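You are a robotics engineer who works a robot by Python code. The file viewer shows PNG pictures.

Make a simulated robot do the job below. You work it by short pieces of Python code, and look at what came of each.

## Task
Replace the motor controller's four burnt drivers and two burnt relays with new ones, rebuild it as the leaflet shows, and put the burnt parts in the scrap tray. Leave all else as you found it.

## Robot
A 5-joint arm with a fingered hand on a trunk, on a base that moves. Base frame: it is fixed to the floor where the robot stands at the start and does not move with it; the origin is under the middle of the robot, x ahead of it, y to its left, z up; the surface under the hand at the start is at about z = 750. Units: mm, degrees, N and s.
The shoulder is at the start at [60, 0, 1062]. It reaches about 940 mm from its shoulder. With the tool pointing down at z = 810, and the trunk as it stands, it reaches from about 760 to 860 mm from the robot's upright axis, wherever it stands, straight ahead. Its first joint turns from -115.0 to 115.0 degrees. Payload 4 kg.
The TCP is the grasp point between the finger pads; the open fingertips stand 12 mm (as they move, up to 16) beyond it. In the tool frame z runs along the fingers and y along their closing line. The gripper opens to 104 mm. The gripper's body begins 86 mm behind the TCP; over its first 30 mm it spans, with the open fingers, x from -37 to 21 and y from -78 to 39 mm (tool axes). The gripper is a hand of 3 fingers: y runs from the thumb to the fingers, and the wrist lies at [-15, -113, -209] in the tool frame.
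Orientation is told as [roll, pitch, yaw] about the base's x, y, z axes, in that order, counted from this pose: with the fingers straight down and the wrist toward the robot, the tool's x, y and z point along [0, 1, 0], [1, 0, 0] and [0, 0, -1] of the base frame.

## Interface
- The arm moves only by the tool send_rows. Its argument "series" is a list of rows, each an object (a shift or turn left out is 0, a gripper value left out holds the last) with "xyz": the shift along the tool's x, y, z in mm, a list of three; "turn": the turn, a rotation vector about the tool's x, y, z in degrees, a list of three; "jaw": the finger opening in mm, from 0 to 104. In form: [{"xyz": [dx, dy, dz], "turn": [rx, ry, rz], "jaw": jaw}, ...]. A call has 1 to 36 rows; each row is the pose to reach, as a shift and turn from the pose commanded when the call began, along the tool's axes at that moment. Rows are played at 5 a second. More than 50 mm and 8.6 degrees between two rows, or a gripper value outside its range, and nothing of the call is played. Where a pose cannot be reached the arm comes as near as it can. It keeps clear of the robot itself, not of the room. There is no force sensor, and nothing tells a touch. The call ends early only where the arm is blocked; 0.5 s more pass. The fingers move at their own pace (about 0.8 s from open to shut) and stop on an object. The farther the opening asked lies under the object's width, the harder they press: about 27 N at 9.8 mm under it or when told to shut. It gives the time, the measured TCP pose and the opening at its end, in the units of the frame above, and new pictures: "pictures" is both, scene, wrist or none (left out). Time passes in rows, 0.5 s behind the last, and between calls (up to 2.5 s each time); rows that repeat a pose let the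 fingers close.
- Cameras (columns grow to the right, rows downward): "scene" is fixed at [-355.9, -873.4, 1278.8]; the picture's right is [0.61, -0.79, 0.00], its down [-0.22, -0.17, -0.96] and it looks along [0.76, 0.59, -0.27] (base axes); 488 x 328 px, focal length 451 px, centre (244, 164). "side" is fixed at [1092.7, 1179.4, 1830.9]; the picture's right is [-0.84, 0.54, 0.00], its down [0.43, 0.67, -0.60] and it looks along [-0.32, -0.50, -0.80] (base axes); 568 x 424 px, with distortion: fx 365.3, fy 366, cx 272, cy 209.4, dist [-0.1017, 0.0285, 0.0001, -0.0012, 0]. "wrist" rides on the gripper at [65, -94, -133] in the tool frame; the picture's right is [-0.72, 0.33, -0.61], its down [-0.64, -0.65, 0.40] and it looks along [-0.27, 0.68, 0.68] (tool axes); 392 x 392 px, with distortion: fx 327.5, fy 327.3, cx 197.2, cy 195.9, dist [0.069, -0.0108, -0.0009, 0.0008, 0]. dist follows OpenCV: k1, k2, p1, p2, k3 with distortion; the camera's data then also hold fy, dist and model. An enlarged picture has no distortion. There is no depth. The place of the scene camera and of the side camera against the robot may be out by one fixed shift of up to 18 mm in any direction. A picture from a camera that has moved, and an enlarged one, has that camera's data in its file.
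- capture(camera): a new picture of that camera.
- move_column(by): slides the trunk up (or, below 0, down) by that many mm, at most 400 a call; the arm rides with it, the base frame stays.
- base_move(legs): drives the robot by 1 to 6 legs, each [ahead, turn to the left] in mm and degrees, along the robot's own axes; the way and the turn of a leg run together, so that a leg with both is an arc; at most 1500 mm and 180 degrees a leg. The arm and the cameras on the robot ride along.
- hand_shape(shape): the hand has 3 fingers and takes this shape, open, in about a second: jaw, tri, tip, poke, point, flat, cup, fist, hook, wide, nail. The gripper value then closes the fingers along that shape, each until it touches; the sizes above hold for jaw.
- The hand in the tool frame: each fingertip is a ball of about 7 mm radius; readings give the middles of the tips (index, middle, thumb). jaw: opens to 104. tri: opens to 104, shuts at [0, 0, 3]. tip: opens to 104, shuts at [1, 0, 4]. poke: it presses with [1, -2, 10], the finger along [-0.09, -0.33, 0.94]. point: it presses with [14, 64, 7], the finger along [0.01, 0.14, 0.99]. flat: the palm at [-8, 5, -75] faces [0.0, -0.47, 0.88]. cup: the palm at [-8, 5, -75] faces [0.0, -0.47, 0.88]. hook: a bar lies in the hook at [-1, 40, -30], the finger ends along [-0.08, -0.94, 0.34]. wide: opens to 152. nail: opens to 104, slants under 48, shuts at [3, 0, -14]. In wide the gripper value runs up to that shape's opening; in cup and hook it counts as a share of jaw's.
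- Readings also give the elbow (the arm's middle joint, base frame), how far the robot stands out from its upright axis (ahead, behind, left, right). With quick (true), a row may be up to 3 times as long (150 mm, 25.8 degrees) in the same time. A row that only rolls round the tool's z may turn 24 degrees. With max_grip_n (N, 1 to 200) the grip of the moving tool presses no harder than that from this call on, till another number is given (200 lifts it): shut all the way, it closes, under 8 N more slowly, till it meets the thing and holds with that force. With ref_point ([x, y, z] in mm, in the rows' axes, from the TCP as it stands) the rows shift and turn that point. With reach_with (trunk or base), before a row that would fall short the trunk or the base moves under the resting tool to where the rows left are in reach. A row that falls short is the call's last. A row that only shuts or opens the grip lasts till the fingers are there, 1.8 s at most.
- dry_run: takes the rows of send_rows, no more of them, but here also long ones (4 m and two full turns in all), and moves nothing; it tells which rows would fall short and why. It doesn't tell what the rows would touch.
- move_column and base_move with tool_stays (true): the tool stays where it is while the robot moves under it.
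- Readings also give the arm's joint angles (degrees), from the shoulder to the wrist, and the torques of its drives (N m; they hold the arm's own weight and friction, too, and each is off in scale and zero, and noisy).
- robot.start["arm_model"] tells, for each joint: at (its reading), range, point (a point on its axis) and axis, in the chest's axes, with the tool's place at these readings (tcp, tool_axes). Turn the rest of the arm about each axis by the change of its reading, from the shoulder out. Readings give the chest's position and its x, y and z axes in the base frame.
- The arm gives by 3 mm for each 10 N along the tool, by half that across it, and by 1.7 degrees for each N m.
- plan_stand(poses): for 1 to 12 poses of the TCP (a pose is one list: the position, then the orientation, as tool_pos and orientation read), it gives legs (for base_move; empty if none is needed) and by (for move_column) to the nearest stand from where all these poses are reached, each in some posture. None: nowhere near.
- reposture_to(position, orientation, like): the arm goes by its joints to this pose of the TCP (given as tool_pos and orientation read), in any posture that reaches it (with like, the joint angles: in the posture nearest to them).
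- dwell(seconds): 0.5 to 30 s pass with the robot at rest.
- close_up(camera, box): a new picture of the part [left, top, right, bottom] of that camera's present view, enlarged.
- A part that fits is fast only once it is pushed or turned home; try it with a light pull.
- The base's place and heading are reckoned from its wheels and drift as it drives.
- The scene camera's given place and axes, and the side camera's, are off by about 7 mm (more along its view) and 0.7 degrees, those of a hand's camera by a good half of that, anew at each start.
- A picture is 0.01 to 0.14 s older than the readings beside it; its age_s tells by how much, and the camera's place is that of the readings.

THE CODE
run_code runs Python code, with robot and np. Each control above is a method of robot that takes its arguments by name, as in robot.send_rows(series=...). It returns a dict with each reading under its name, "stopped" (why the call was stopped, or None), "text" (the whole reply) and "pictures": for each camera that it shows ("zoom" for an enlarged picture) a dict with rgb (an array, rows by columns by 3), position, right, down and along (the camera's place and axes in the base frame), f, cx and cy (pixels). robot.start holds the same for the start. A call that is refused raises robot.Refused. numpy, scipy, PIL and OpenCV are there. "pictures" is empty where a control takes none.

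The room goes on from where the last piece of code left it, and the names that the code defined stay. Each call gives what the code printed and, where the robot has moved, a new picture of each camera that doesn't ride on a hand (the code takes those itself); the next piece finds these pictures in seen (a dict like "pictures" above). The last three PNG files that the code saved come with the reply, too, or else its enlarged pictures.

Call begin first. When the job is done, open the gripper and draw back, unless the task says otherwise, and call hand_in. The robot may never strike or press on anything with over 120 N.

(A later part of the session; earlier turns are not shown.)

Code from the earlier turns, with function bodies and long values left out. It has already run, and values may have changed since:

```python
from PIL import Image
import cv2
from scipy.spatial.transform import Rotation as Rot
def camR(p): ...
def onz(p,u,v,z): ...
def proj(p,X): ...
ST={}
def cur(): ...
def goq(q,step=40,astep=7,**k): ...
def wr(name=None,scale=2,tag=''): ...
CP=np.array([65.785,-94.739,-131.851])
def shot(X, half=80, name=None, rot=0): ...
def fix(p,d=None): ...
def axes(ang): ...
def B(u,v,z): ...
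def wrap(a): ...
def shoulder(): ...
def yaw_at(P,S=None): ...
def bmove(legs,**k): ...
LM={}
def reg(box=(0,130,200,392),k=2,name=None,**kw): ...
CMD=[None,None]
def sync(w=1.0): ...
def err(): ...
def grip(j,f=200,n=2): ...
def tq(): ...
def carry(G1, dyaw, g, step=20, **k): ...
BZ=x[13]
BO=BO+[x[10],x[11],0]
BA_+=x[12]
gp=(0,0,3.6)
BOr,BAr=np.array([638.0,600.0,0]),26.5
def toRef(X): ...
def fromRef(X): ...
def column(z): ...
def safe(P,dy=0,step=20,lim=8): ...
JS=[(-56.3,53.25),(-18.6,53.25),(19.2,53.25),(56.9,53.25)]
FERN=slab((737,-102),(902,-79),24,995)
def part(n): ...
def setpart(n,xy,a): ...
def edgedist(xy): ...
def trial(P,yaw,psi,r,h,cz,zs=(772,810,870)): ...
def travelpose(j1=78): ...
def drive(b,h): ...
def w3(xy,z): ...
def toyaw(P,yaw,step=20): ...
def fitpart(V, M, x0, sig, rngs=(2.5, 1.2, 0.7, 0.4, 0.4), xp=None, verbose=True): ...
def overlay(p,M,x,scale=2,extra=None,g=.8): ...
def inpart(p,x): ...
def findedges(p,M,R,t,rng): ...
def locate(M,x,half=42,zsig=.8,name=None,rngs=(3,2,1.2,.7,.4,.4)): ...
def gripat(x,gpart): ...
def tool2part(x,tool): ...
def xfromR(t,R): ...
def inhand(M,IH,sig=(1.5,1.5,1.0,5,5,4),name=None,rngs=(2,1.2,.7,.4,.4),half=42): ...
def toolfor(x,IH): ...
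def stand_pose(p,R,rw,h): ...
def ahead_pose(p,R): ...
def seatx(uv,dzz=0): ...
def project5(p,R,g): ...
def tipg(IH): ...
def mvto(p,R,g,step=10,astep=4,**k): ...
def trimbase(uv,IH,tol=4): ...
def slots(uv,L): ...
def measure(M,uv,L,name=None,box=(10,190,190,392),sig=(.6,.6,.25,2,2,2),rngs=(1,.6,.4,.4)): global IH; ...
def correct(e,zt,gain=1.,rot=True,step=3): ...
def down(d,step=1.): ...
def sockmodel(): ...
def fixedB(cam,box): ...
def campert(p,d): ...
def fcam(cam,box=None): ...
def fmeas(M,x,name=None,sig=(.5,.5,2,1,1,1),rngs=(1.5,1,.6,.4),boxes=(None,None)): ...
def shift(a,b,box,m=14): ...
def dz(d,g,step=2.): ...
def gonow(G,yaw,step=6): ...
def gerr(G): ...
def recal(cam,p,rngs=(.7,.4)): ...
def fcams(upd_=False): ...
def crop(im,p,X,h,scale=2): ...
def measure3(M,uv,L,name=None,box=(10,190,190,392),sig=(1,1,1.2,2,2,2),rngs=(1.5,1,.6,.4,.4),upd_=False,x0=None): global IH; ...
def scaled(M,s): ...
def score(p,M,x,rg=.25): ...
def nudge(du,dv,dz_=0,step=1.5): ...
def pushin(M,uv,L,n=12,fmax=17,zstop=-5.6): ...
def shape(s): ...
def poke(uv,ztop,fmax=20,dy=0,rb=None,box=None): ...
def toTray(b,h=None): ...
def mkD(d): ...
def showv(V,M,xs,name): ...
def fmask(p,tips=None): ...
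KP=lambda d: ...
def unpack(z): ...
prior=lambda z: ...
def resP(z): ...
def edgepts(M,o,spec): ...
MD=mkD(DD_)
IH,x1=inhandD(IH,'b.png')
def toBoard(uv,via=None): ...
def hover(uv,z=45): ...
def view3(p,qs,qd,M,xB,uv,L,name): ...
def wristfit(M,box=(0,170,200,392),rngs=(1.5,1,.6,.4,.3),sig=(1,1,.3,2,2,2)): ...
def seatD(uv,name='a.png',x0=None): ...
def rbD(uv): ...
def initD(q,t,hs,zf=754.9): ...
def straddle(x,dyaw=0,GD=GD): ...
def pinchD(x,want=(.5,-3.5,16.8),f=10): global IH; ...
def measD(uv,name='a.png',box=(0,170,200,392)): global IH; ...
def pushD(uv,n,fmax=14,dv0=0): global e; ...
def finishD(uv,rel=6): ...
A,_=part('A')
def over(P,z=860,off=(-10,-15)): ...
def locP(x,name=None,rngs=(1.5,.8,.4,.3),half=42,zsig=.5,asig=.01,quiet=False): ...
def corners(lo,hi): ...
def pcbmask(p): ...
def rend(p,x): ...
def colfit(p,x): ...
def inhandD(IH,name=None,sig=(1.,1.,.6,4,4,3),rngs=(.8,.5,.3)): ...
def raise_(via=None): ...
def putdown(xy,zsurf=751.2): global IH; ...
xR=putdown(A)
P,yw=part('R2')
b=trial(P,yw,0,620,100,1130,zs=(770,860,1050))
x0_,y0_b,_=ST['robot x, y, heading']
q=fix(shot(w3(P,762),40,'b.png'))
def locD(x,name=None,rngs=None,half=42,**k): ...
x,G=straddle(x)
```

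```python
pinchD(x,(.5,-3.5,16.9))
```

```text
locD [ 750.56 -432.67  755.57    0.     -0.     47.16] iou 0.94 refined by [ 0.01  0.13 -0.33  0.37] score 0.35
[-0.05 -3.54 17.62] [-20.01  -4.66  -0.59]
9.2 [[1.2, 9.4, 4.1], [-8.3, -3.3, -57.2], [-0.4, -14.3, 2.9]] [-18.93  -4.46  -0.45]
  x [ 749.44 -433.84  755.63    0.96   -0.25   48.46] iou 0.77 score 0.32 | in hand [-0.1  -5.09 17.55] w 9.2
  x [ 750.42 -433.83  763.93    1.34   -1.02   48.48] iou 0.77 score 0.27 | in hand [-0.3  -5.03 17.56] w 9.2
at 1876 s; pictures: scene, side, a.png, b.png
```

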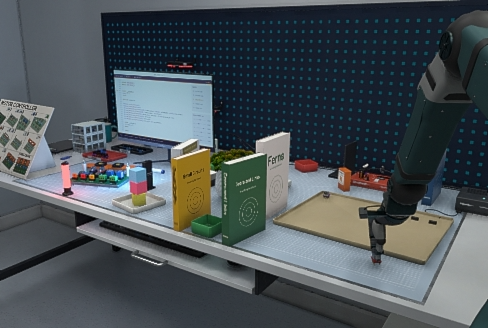

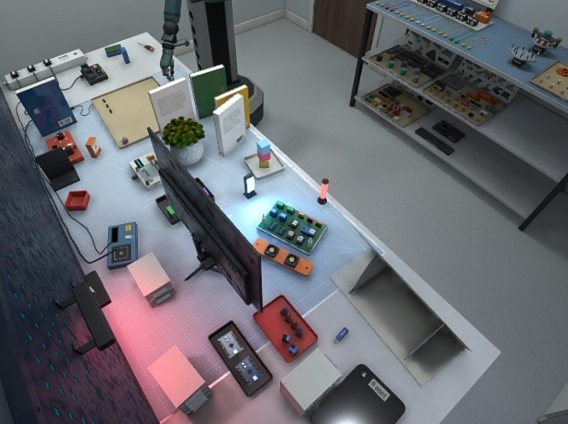

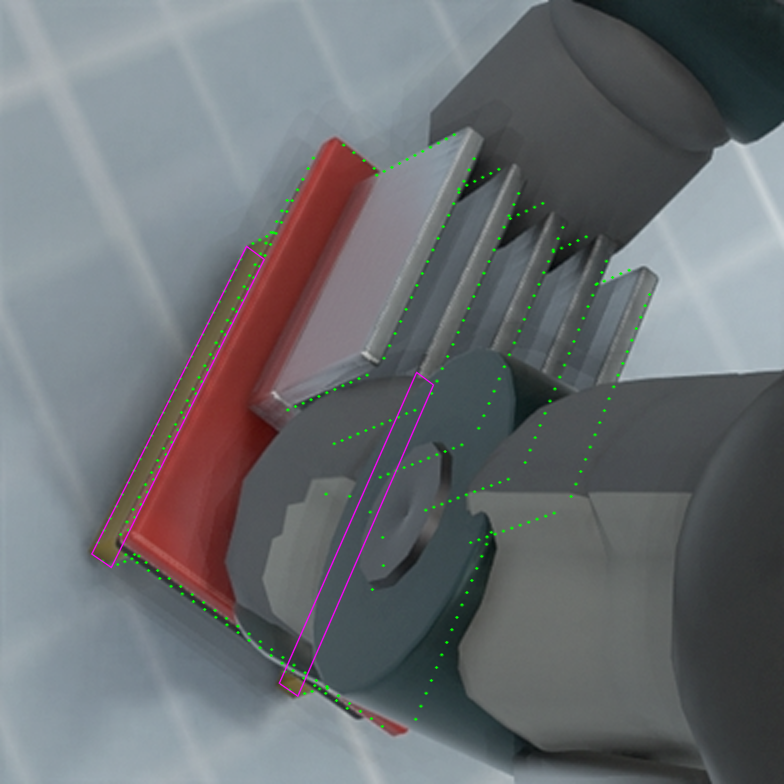

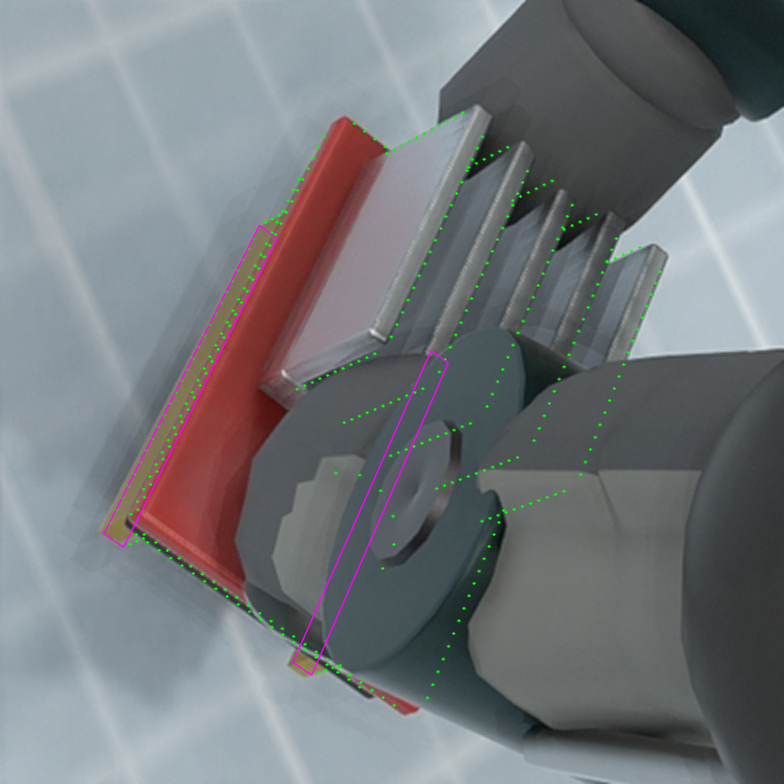

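```python
uv=JS[2];h=toBoard(uv,via=xR[:2]+[-20,-30])
if h['ok']:
    trimbase(uv,IH);hover(uv,36);e=measD(uv)
```

```text
{}
{}
[167.74 267.22] 275.007727942159
legs [[1241.8810862225503, 0.0]]
base [156.3, 288.2, 98.7] wanted [167.74 267.22] None
[   7.68   31.96 1009.16] 8.6
{}
register: only []
at 1895 s; pictures: scene, side, a.png
```

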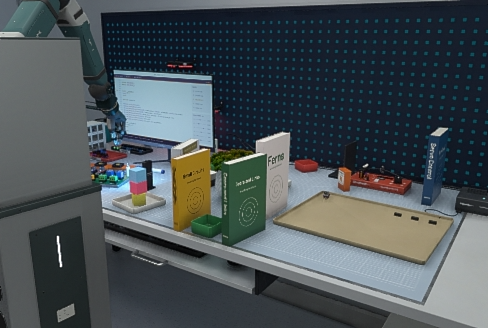

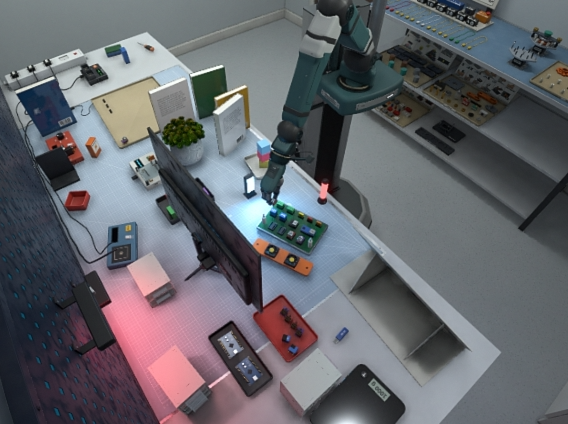

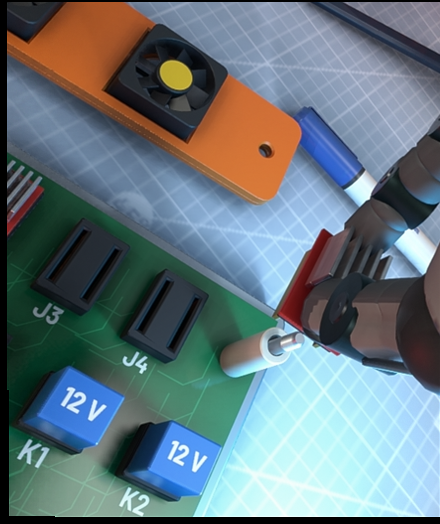

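```python
def reset2(h,obs):
    global BO,BA_
    (n1,u1),(n2,u2)=obs;l1,l2=np.array(LM[n1]['p']),np.array(LM[n2]['p'])
    X1=onz(h,*u1,l1[2]+BZ);X2=onz(h,*u2,l2[2]+BZ);dl=l2-l1;d=X2-X1
    a=np.degrees(np.arctan2(d[1],d[0])-np.arctan2(dl[1],dl[0]))+90;print('len',np.linalg.norm(dl[:2]),np.linalg.norm(d[:2]),'ang',wrap(a),BA_)
    BA_=BA_+np.clip(wrap(a-BA_),-4,4);e1,e2=axes(BA_);BO=np.r_[((X1+X2)/2-(l1[0]+l2[0])/2*e1-(l1[1]+l2[1])/2*e2)[:2],BO[2]];print(BO)
reset2(h,[('J3',(47,314)),('K2',(135,500))])
h=reg((0,130,220,392),2,'a.png',srch=15)
```

```text
len 74.96805986551873 74.19173322169505 ang 36.476035259656044 32.75649770694973
[533.08 669.79  -0.76]
reg n=4 err med 0.04 max 0.04 BO [533.11 670.     0.12] ang 35.88 tilt [-0.    0.02] TCP [ 64.54  42.66 901.78] ori [-0.09  0.22 -4.18]
at 1895 s; pictures: a.png
```

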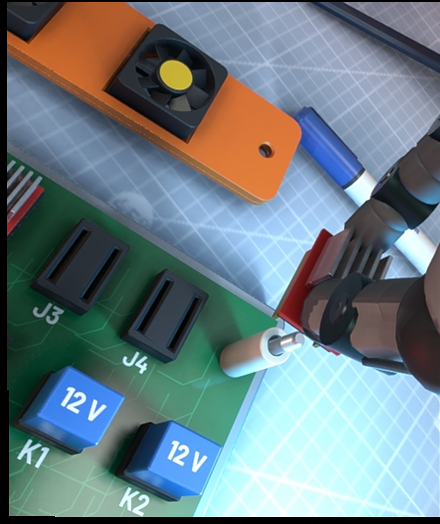

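```python
print('edge',edgedist(ST['robot x, y, heading'][:2]),ST['robot x, y, heading'])
b=stand_pose(*toolfor(seatx(uv),IH),500,104);print(b,edgedist(b),ahead_pose(*toolfor(seatx(uv),IH)))
```

```text
edge 253.4156020131563 [156.3, 288.0, 98.7]
[120.57 261.99] 295.08894568839247 5.1357591632206505
at 1895 s; pictures: none, as the robot has not moved
```

```python
trimbase(uv,IH);hover(uv,36);e=measD(uv,None);e=measD(uv)
```

```text
ahead 5.1
ahead -0.6
{}
reg n=4 err med 0.02 max 0.05 BO [532.82 671.07  -0.24] ang 35.80 tilt [ 0.02 -0.01] TCP [ 21.62  58.74 872.04] ori [ 1.01  0.28 -1.6 ]
  tips [ 0.25 -0.03 31.78] p,r,y [-0.28  0.55  1.14] | IH [-0.5  -5.04 17.46] tq [-17.12  -4.47  -0.61] w 8.4 reg True sc 0.27
  tips [ 0.35 -0.06 31.78] p,r,y [-0.39  0.27  0.88] | IH [-0.58 -5.06 17.46] tq [-17.12  -4.47  -0.61] w 8.4 reg True sc 0.30
at 1899 s; pictures: scene, side, a.png
```

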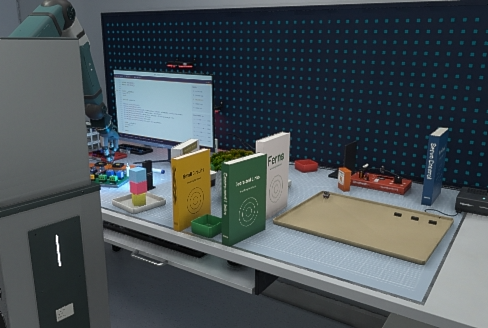

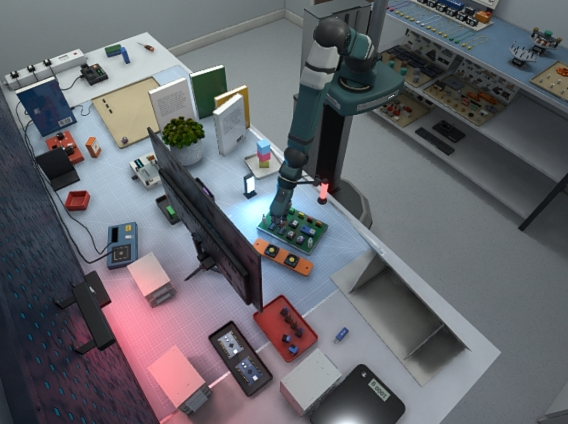

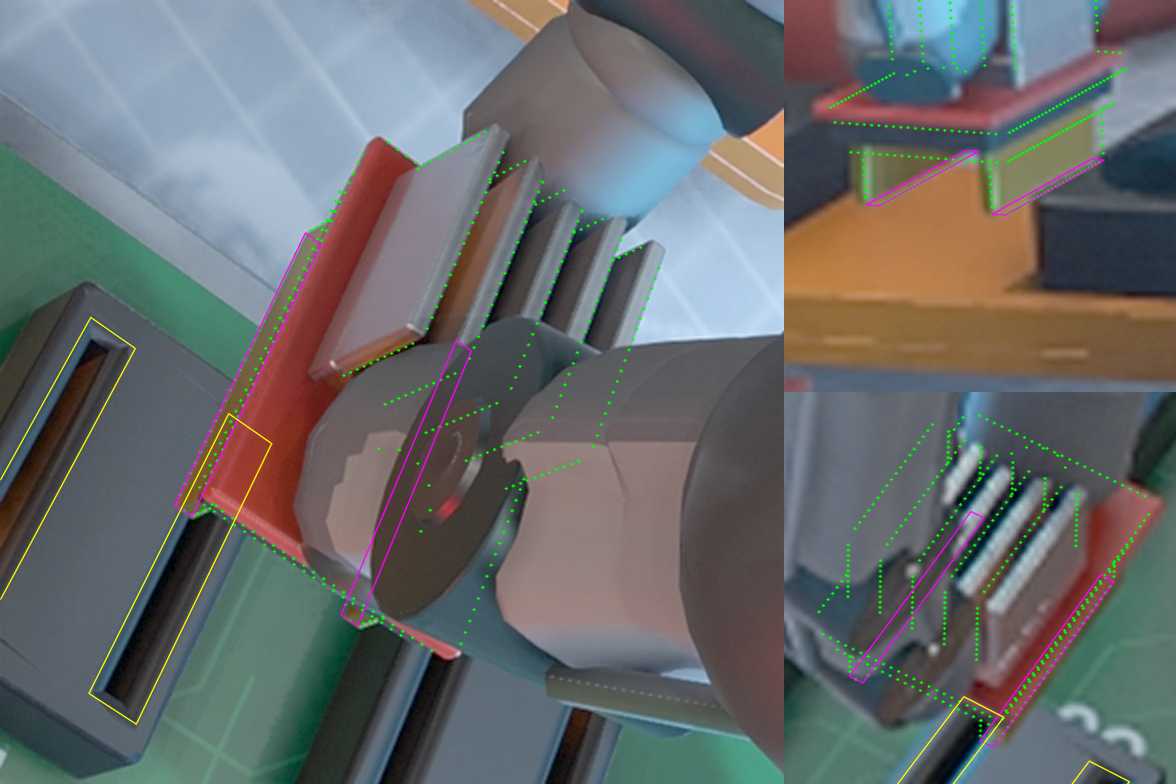

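```python
def losfix(t):
    global IH
    d=np.array(CP)-IH[0];IH=(IH[0]+t*d/np.linalg.norm(d),IH[1])
losfix(1.4);e=measD(uv,'b.png')
correct(e,12,step=6);e=measD(uv,None);correct(e,3.5,step=3);e=measD(uv,None)
for k in range(3):
    if max(abs(e[0]),abs(e[1]))<.45 and e[2]<2.8:break
    correct(e,2.,rot=False,gain=.9);e=measD(uv,None)
e=measD(uv)
```

```text
tips [ 0.   -0.66 32.76] p,r,y [-0.89  0.14  0.91] | IH [-0.21 -5.62 16.49] tq [-17.12  -4.47  -0.61] w 8.4 reg True sc 0.27
  tips [-0.99  0.72 11.64] p,r,y [ 0.13  0.48 -1.37] | IH [ 0.31 -5.66 16.51] tq [-18.12  -3.62  -0.59] w 8.5 reg True sc 0.32
  tips [-0.06 -0.17  3.4 ] p,r,y [ 1.93 -0.33 -0.3 ] | IH [ 0.47 -5.2  16.59] tq [-17.95  -4.11  -0.61] w 8.4 reg True sc 0.28
  tips [-0.46 -0.23  1.66] p,r,y [ 1.67  0.83 -0.78] | IH [ 0.85 -5.31 16.59] tq [-17.97  -3.63  -0.53] w 8.5 reg True sc 0.27
  tips [ 0.48 -0.53  2.56] p,r,y [-0.26  0.71 -1.82] | IH [ 0.94 -5.68 16.61] tq [-17.81  -3.75  -0.53] w 8.4 reg True sc 0.28
  tips [-0.45 -0.38  1.59] p,r,y [ 0.41  2.08 -0.36] | IH [ 0.73 -5.53 16.65] tq [-17.79  -3.46  -0.46] w 8.3 reg True sc 0.34
  tips [-0.44 -0.27  1.55] p,r,y [ 0.77  2.06 -0.25] | IH [ 0.72 -5.46 16.66] tq [-17.79  -3.46  -0.46] w 8.3 reg True sc 0.28
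at 1903 s; pictures: scene, side, b.png, a.png
```

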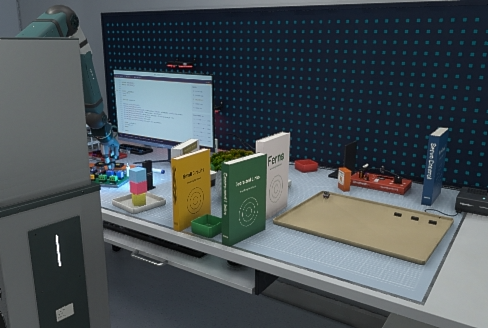

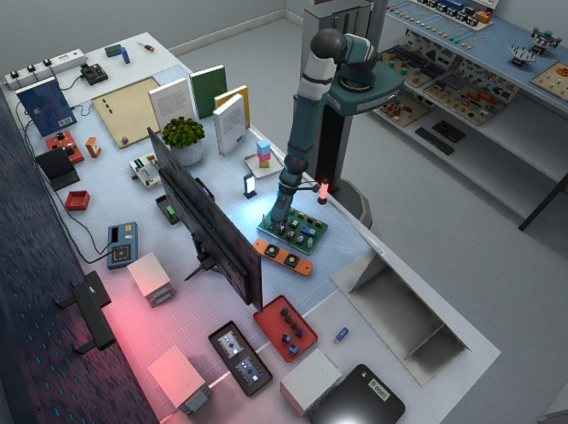

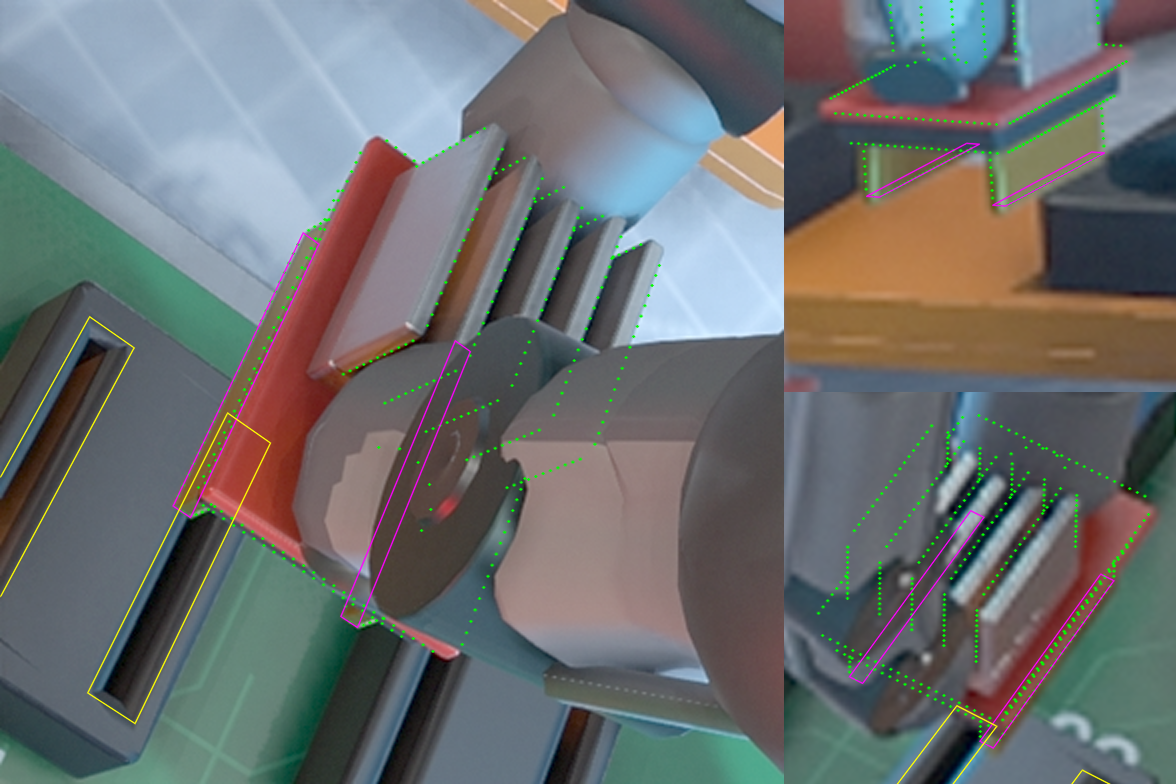

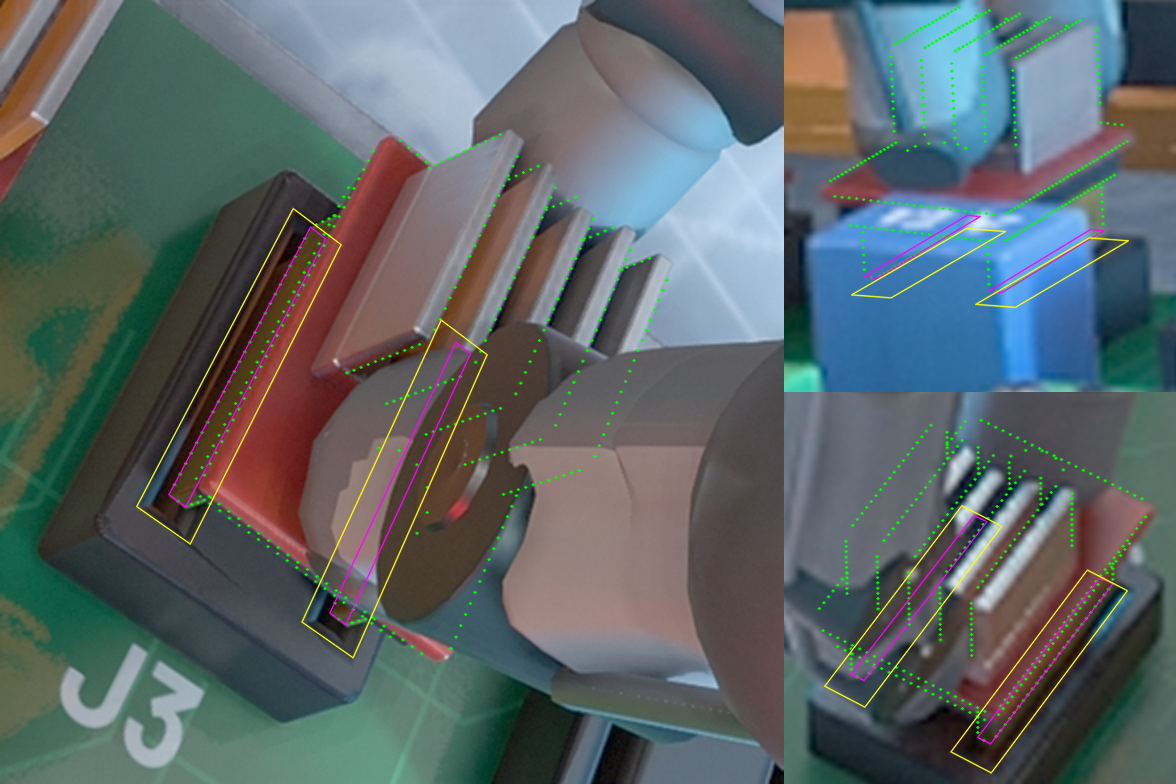

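```python
t0=np.array([-17.9,-3.8,-.55])
nudge(.3,.2,-1.2);print('F %.1f'%((tq()[0]-t0[0])/.58),end='');e=measD(uv,None)
for i in range(7):
    du=-np.clip(np.radians(e[4])*22*.6,-.7,.7) if abs(e[4])>1.2 and e[2]<.3 else 0
    nudge(du,0,-1.1);F=(tq()[0]-t0[0])/.58;print(i,'F %.1f'%F,err(),end='');e=measD(uv)
    if F>8 or abs(e[3])>5 or abs(e[4])>5 or max(abs(e[0]),abs(e[1]))>1.2:break
```

```text
F 0.9  tips [-0.44 -0.18  1.06] p,r,y [0.52 3.75 0.17] | IH [ 1.14 -5.54 16.66] tq [-17.36  -3.61  -0.41] w 8.3 reg True sc 0.32
0 F 2.4 [-0.4  -0.46  3.11]  tips [-0.47 -0.12  0.78] p,r,y [0.6  3.21 0.06] | IH [ 0.99 -5.52 16.63] tq [-16.52  -3.56  -0.43] w 8.3 reg True sc 0.31
1 F 2.7 [-0.79 -1.17  2.11]  tips [-0.52 -0.   -0.  ] p,r,y [ 0.78  2.64 -0.04] | IH [ 0.89 -5.48 16.6 ] tq [-16.35  -3.15  -0.3 ] w 8.3 reg True sc 0.33
2 F 3.9 [-0.27 -1.11  3.01]  tips [-0.54  0.06 -0.19] p,r,y [ 0.84  2.23 -0.15] | IH [ 0.81 -5.49 16.55] tq [-15.64  -3.32  -0.29] w 8.3 reg True sc 0.33
3 F 5.2 [-0.48 -0.72  3.22]  tips [-0.47  0.24 -0.75] p,r,y [ 1.73  0.94 -0.1 ] | IH [ 0.21 -5.37 16.59] tq [-14.9   -2.75  -0.33] w 8.5 reg True sc 0.29
4 F 6.9 [-0.4  -0.78  4.22]  tips [-0.48  0.7  -0.83] p,r,y [3.41 0.94 0.48] | IH [ 0.28 -5.06 16.58] tq [-13.88  -2.84  -0.25] w 8.6 reg True sc 0.27
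5 F 7.9 [-0.47 -0.86  4.92]  tips [-0.38  0.42 -1.25] p,r,y [3.18 0.53 0.29] | IH [ 0.14 -5.22 16.5 ] tq [-13.29  -2.71  -0.19] w 8.5 reg True sc 0.28
6 F 8.4 [ 0.03 -1.35  5.32]  tips [-0.39  0.42 -1.3 ] p,r,y [3.39 0.39 0.39] | IH [ 0.12 -5.26 16.48] tq [-13.03  -2.75  -0.21] w 8.5 reg True sc 0.28
at 1906 s; pictures: scene, side, a.png
```

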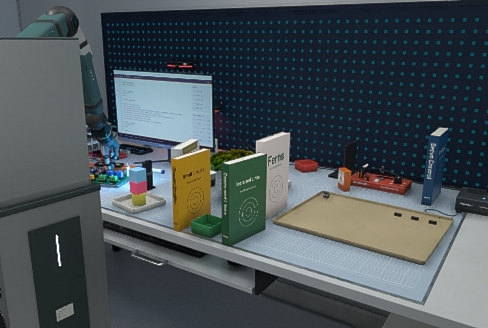

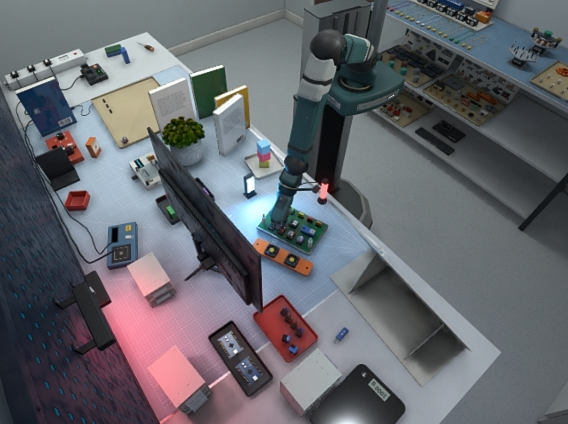

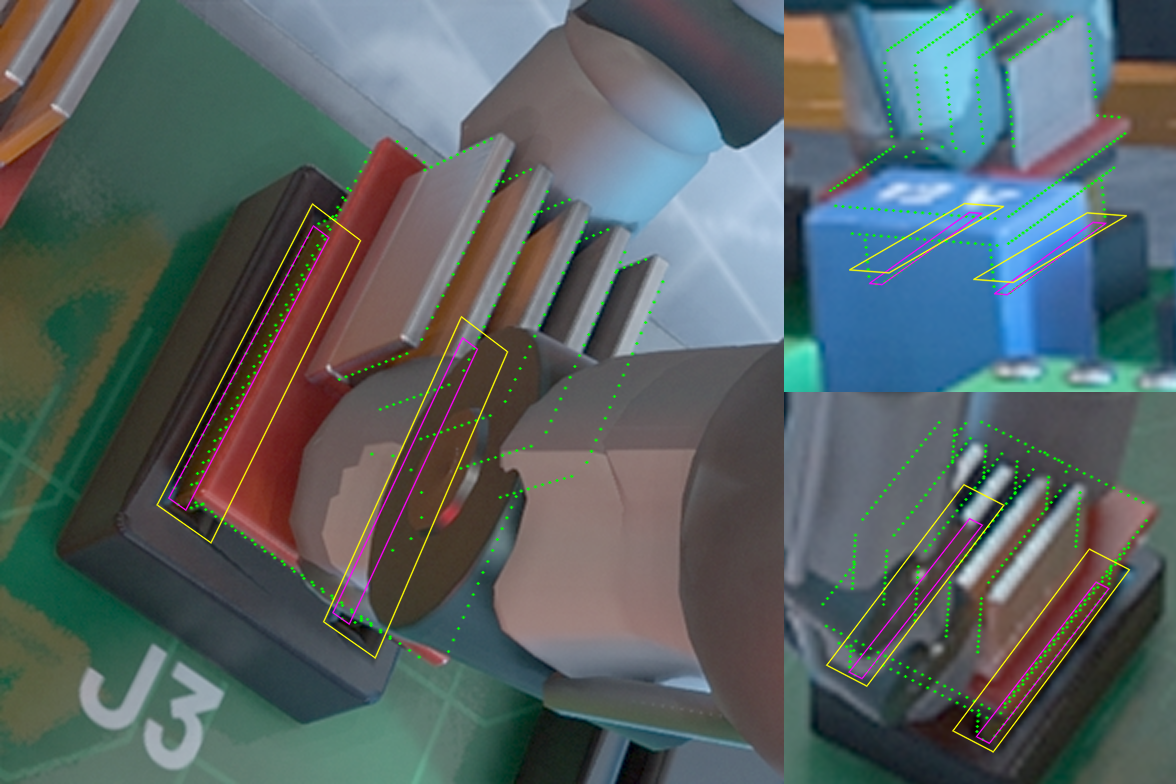

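```python
pushD(uv,6,dv0=-.7,fmax=13)
```

```text
0 F 7.8 [-1.42  0.4   4.72]  tips [-0.31  0.49 -2.85] p,r,y [3.16 0.22 0.31] | IH [ 0.12 -5.45 16.54] tq [-13.23  -2.68  -0.09] w 10.0 reg True sc 0.29
1 F 8.7 [-0.24  1.02  7.42]  tips [-0.35  0.49 -3.27] p,r,y [ 3.26 -1.11  0.17] | IH [-0.27 -5.63 16.4 ] tq [-12.66  -2.44   0.01] w 10.5 reg True sc 0.25
2 F 9.5 [0.   0.85 8.22]  tips [-0.26  0.53 -3.39] p,r,y [ 3.66 -1.02  0.15] | IH [-0.21 -5.55 16.34] tq [-12.22  -1.53   0.09] w 10.6 reg True sc 0.29
3 F 7.9 [-1.25 -0.22  6.02]  tips [-0.17  0.38 -5.53] p,r,y [ 2.82 -2.11  0.02] | IH [-0.55 -5.47 16.36] tq [-13.15  -1.54   0.22] w 10.6 reg True sc 0.30
4 F 10.6 [-1.37 -0.23  6.82]  tips [-0.21  0.47 -5.9 ] p,r,y [ 2.89 -1.06 -0.01] | IH [-0.27 -5.5  16.44] tq [-11.53  -1.52   0.22] w 10.6 reg True sc 0.29
5 F 12.2 [-1.31 -0.15  7.72]  tips [-0.19  0.42 -6.05] p,r,y [ 2.73 -0.71 -0.1 ] | IH [-0.26 -5.56 16.44] tq [-10.57  -1.33   0.38] w 10.6 reg True sc 0.27
at 1908 s; pictures: scene, side, a.png
```

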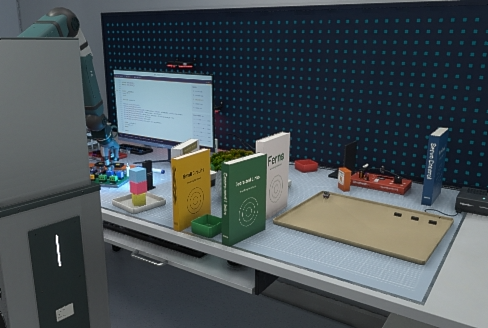

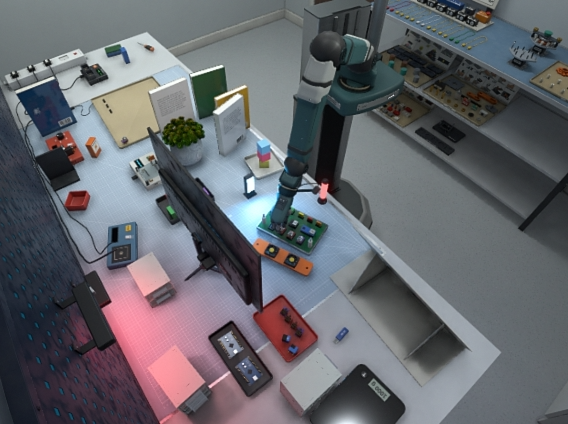

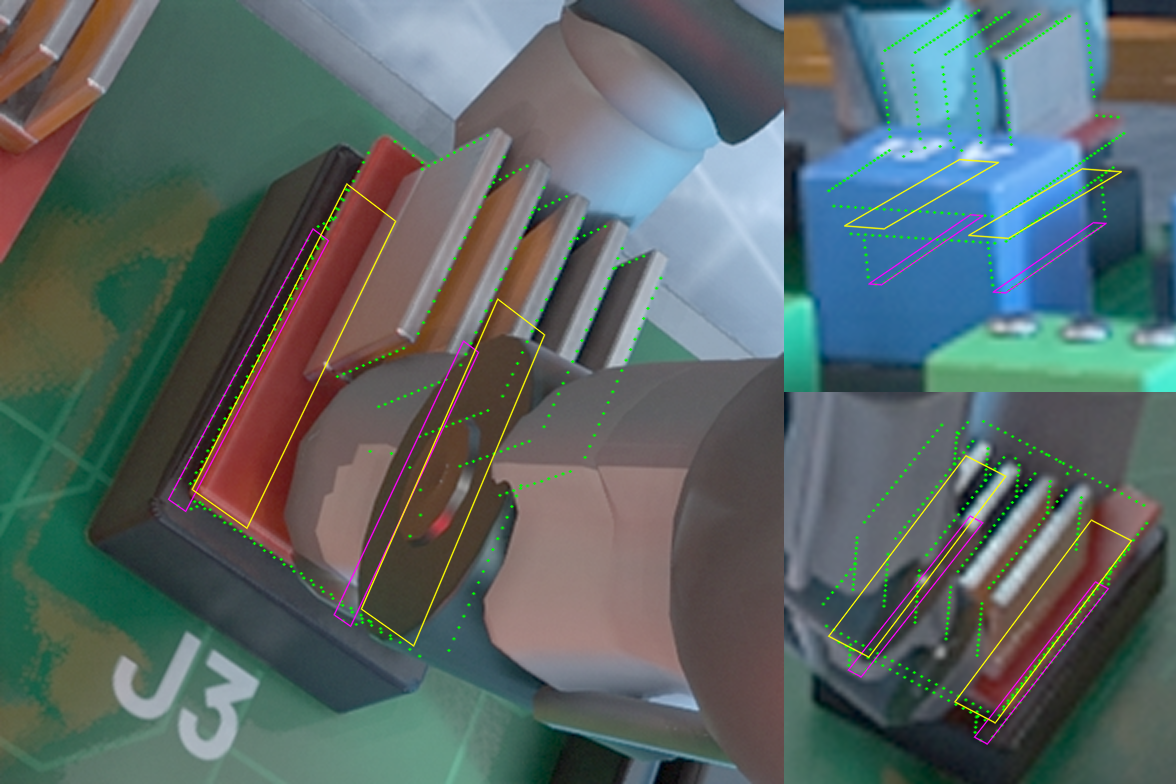

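```python
xs_=finishD(uv,6)
```

```text
F 1.5
  F 0.9 [ 19.56  54.93 793.76] [0.01 0.   1.  ]
  F 1.0 [ 20.16  55.59 790.17] [0.32 0.06 0.99]
  F 4.1 [ 19.58  55.76 790.56] [0.75 0.1  0.97]
  F 9.2 [ 18.96  56.91 790.27] [0.78 0.08 0.97]
  F 14.2 [ 19.55  57.23 792.06] [0.76 0.08 0.97]
  F 15.7 [ 19.49  58.41 792.37] [0.1  0.08 0.99]
  F 18.9 [ 19.33  57.   790.75] [0.15 0.09 0.99]
  F 21.6 [ 20.09  58.04 790.56] [0.15 0.1  0.99]
  after [0.23 0.07 0.99]
  seat [-0.38  0.28 -0.49 -0.31 -0.64  0.41] sc 0.75 0.20 0.08
at 1930 s; pictures: scene, side, a.png
```

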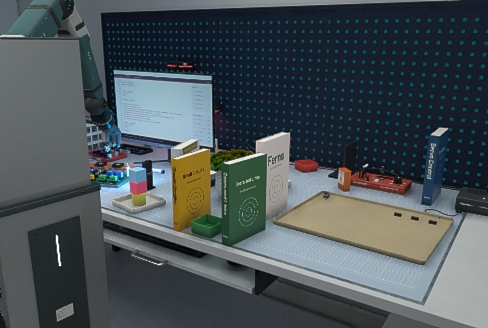

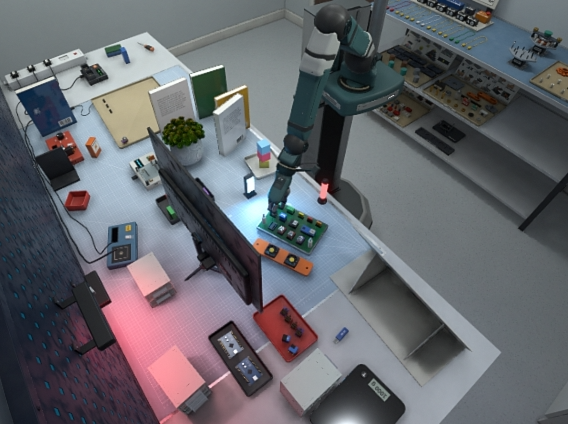

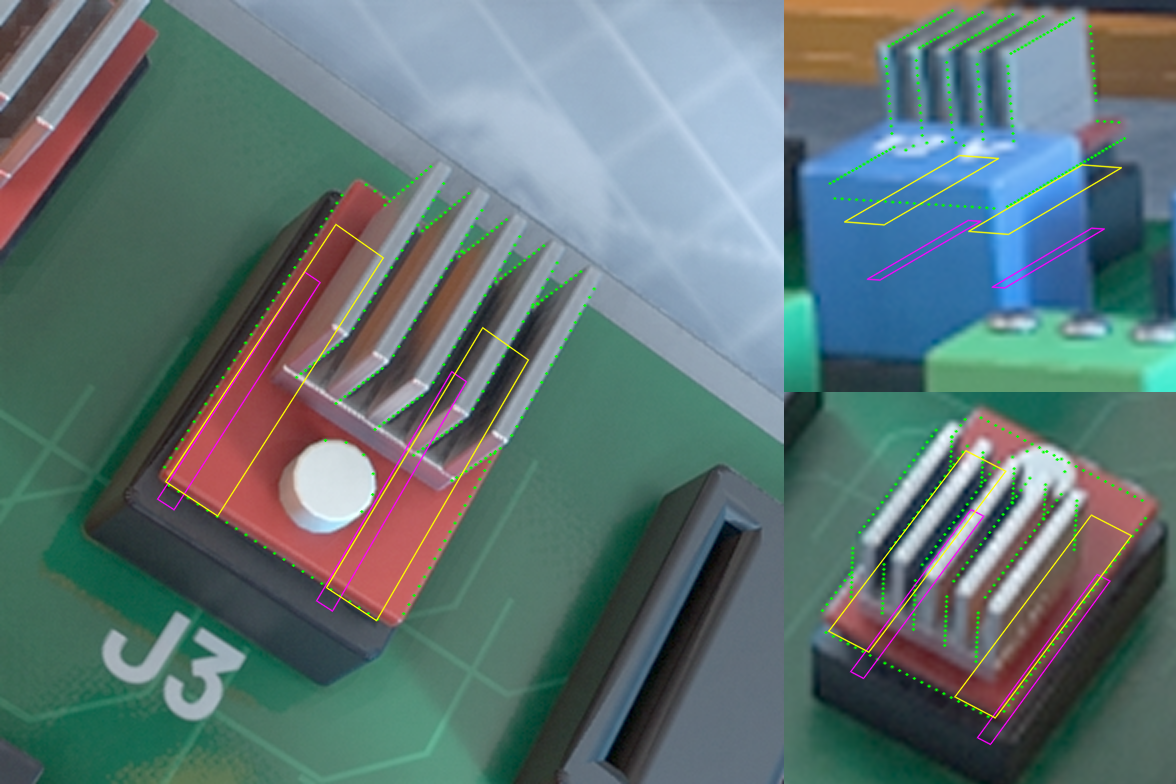

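```python
carry(B(20,10,900),0,gp,20);reg((0,130,220,392),2);fcams(True);fcams(True)
P,yw=part('P2');P=P+[6,-2];yw+=2;print(P,yw);ty=yw-180
for psi,r in[(-12,770),(-16,770),(-16,785),(-20,785)]:
    print(psi,r);b=trial(P,ty,psi,r,ty-psi+10,1100,zs=(770,860,950));print(toRef(w3(b,0)))
print('stop place was about',np.array([330,-563]),'-> ref', (Rot.from_euler('z',-(29.39-BAr),degrees=True).as_matrix()@np.array([330-622.3,-563-627,0]))[:2]+BOr[:2])
```

```text
reg n=9 err med 0.01 max 0.03 BO [531.92 671.92  -0.99] ang 35.90 tilt [0.01 0.06] TCP [ 20.09   9.14 903.49] ori [ 0.14 -0.16 -0.2 ]
   recal scene [ 0.3  -0.13]
   recal side [-0.07  0.04]
   recal scene [ 0.19 -0.01]
   recal side [-0.05  0.03]
[1042.48  -29.44] 204.1345291056117
-12 770
base [ 387.92 -538.95] 46.134529105611705 edge 268
    770 [10.65 75.09 49.97 17.06 14.26] 0.0 {'fern': 33, 'orange': 65}
    860 [10.65 64.68 55.03 22.42 14.26] 0.0 {'fern': 34}
    950 [10.65 57.17 54.21 30.75 14.26] 0.0 {}
[ 298.19 -571.09    0.99]
-16 770
base [ 425.06 -583.37] 50.134529105611705 edge 245
    770 [10.85 74.46 51.81 15.15 19.1 ] 0.0 {'fern': 40, 'orange': 64}
    860 [10.85 64.01 56.86 20.55 19.1 ] 0.0 {'fern': 41}
    950 [10.85 56.35 56.24 28.83 19.1 ] 0.0 {}
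[ 327.57 -620.98    0.99]
-16 785
base [ 413.59 -593.03] 50.134529105611705 edge 259
    770 [10.83 78.28 43.89 19.25 19.12] 0.0 {'fern': 40, 'orange': 64}
    860 [10.83 67.53 49.85 24.04 19.12] 0.0 {'fern': 41}
    950 [10.83 60.1  49.14 32.18 19.12] 0.0 {}
[ 314.68 -628.64    0.99]
-20 785
base [ 454.44 -635.53] 54.134529105611705 edge 232
    770 [11.02 77.32 46.52 16.63 24.03] 0.0 {'fern': 48, 'orange': 64}
    860 [11.02 66.58 52.38 21.51 24.03] 0.0 {'fern': 49}
    950 [11.02 58.94 51.94 29.59 24.03] 0.0 {}
[ 348.03 -677.24    0.99]
stop place was about [ 330 -563] -> ref [ 286.07 -573.75]
at 1932 s; pictures: scene, side, 3037_zoom.png, 3038_zoom.png, 3039_zoom.png
```

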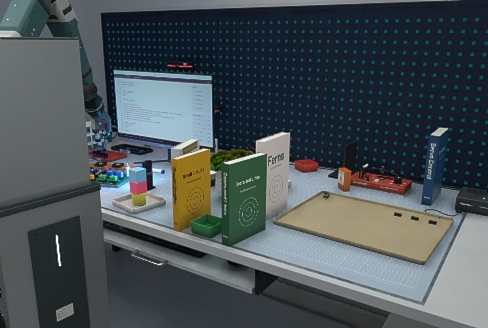

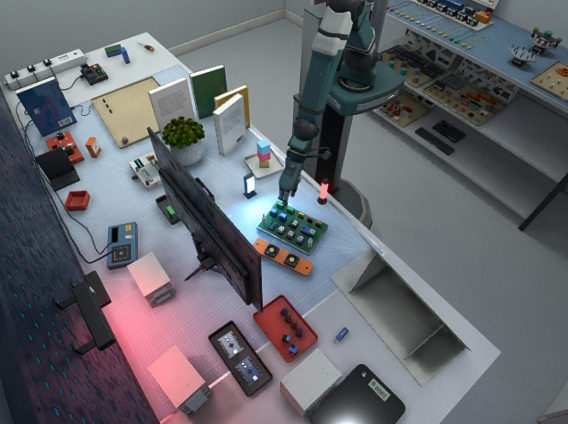

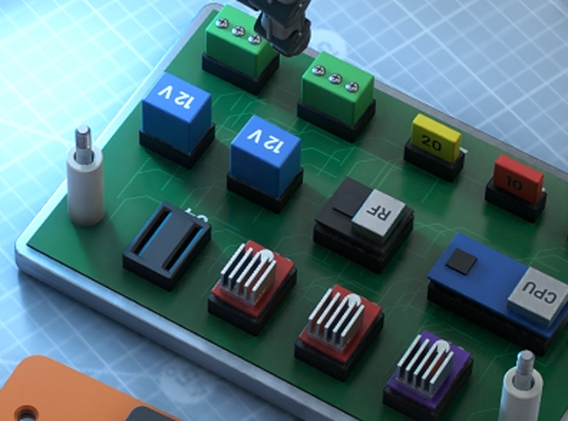

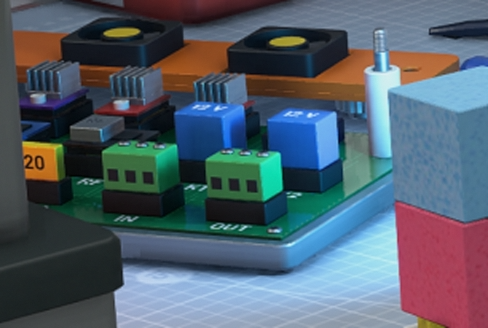

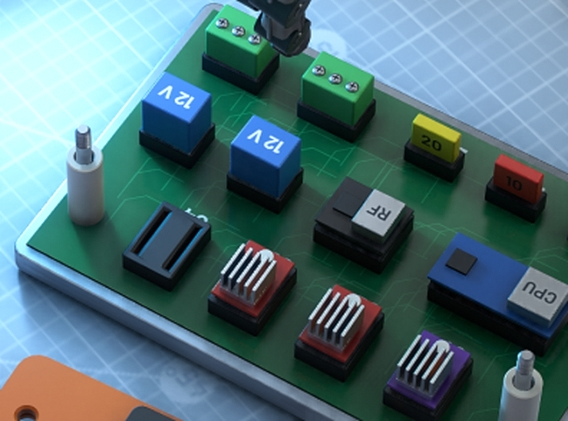

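```python
b=trial(P,ty,-10,782,38,1085,zs=(765,860,950));print(toRef(w3(b,0)))
travelpose(78);drive(b,None);bmove([[0,wrap(38-ST['robot x, y, heading'][2])]]);sync();print(ST['robot x, y, heading'],cur()[0])
S=shoulder()[:2];Q=P+np.array([-70,-110.]);j1=ST['robot x, y, heading'][2]-yaw_at(Q);goq([j1,18,0,117,0,8,0]);sync()
print(safe(w3(S+(Q-S)/np.linalg.norm(Q-S)*640,1040),0,25));column(1130);print(safe(w3(Q,900),0,20))
p=fix(wr('a.png'));print(proj(p,w3(P,770))*2);print(proj(p,np.array([fromRef(f) for f in FERN[::max(1,len(FERN)//12)]]))*2)
```

```text
base [ 356.39 -517.69] 38 edge 292
    765 [ 4.41 77.24 43.53 21.63 11.87] 0.0 {'fern': 30, 'orange': 65}
    860 [ 4.41 66.51 48.62 27.26 11.87] 0.0 {'fern': 30}
    950 [ 4.41 59.86 46.48 36.06 11.87] 0.0 {}
[ 270.55 -544.97    0.99]
legs [[0.0, 5.028971896259691], [-833.3966609225998, 0.0]]
base [358.8, -522.6, 104.5] wanted [ 356.39 -517.69] None
[356.7, -518.2, 38.9] [ 827.3 -803.8 1119.1]
{}
{}
[[198.6  333.57]]
[[-9.01e+02  6.29e+02]
 [-1.07e+10 -7.17e+08]
 [ 3.45e+03  4.09e+02]
 [-2.88e+03 -1.16e+03]
 [ 1.16e+04  2.14e+03]
 [-1.23e+03  2.69e+02]
 [ 1.44e+12  9.09e+11]
 [-1.12e+03 -1.14e+01]
 [-7.75e+02  2.20e+02]
 [ 1.35e+03  1.17e+03]
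 [-5.33e+02  2.85e+01]
 [-4.40e+02  2.02e+02]
 [-5.84e+02 -6.60e+02]]
at 1951 s; pictures: scene, side, a.png
```

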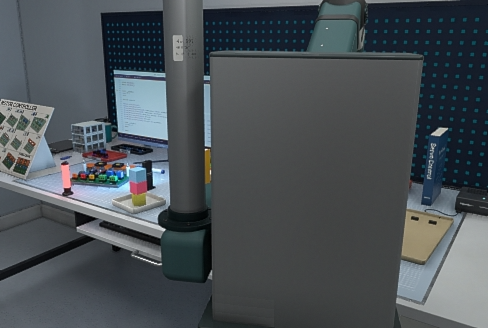

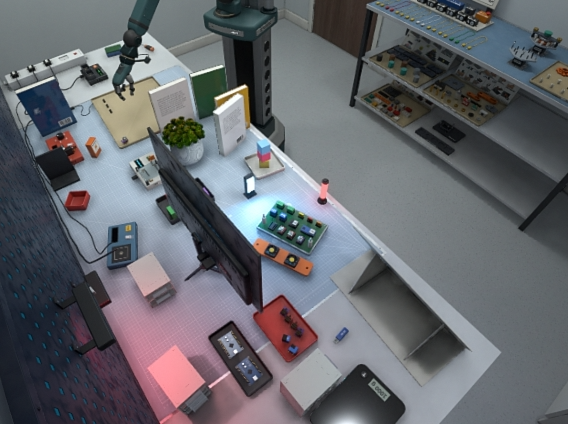

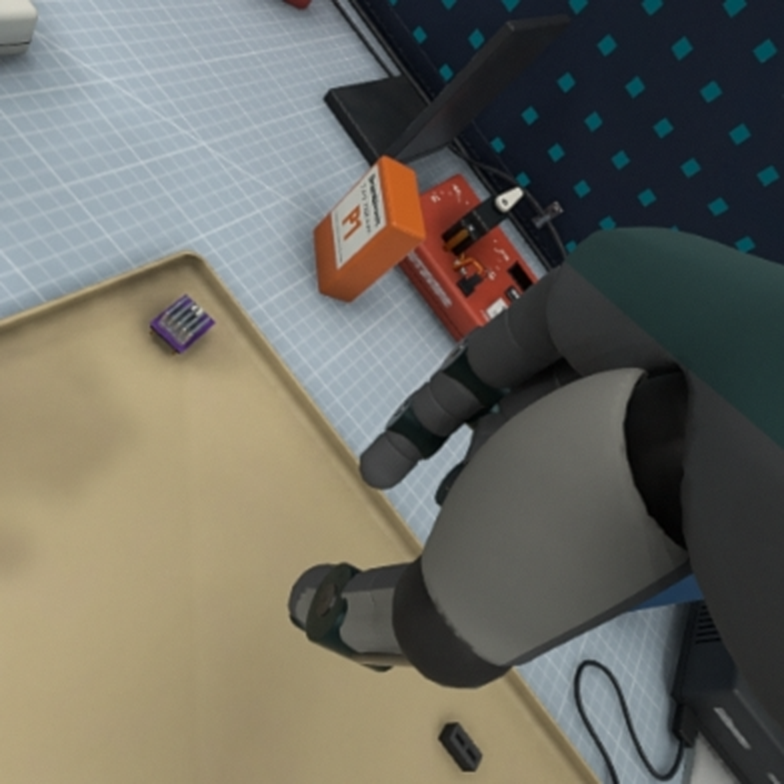

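```python
q=fix(shot(onz(p,91,161.5,768),30,'b.png'));X=onz(p,91,161.5,768);print(X,P)
print(safe(w3(P+[-190,-200],930),0,20))
p2=fix(wr());im=cv2.resize(np.asarray(p2['rgb']),None,fx=2,fy=2);F=np.array([fromRef(f) for f in FERN]);c=(F-p2['position'])@camR(p2)
for (u,v),cc in zip(proj(p2,F)*2,c):
    if cc[2]>0 and np.hypot(*cc[:2])/cc[2]<.9:cv2.circle(im,(int(u),int(v)),2,(255,0,0),-1)
Image.fromarray(im).save('a.png')
```

```text
[1038.09  -21.67  768.  ] [1042.48  -29.44]
{}
at 1954 s; pictures: scene, side, b.png, a.png
```

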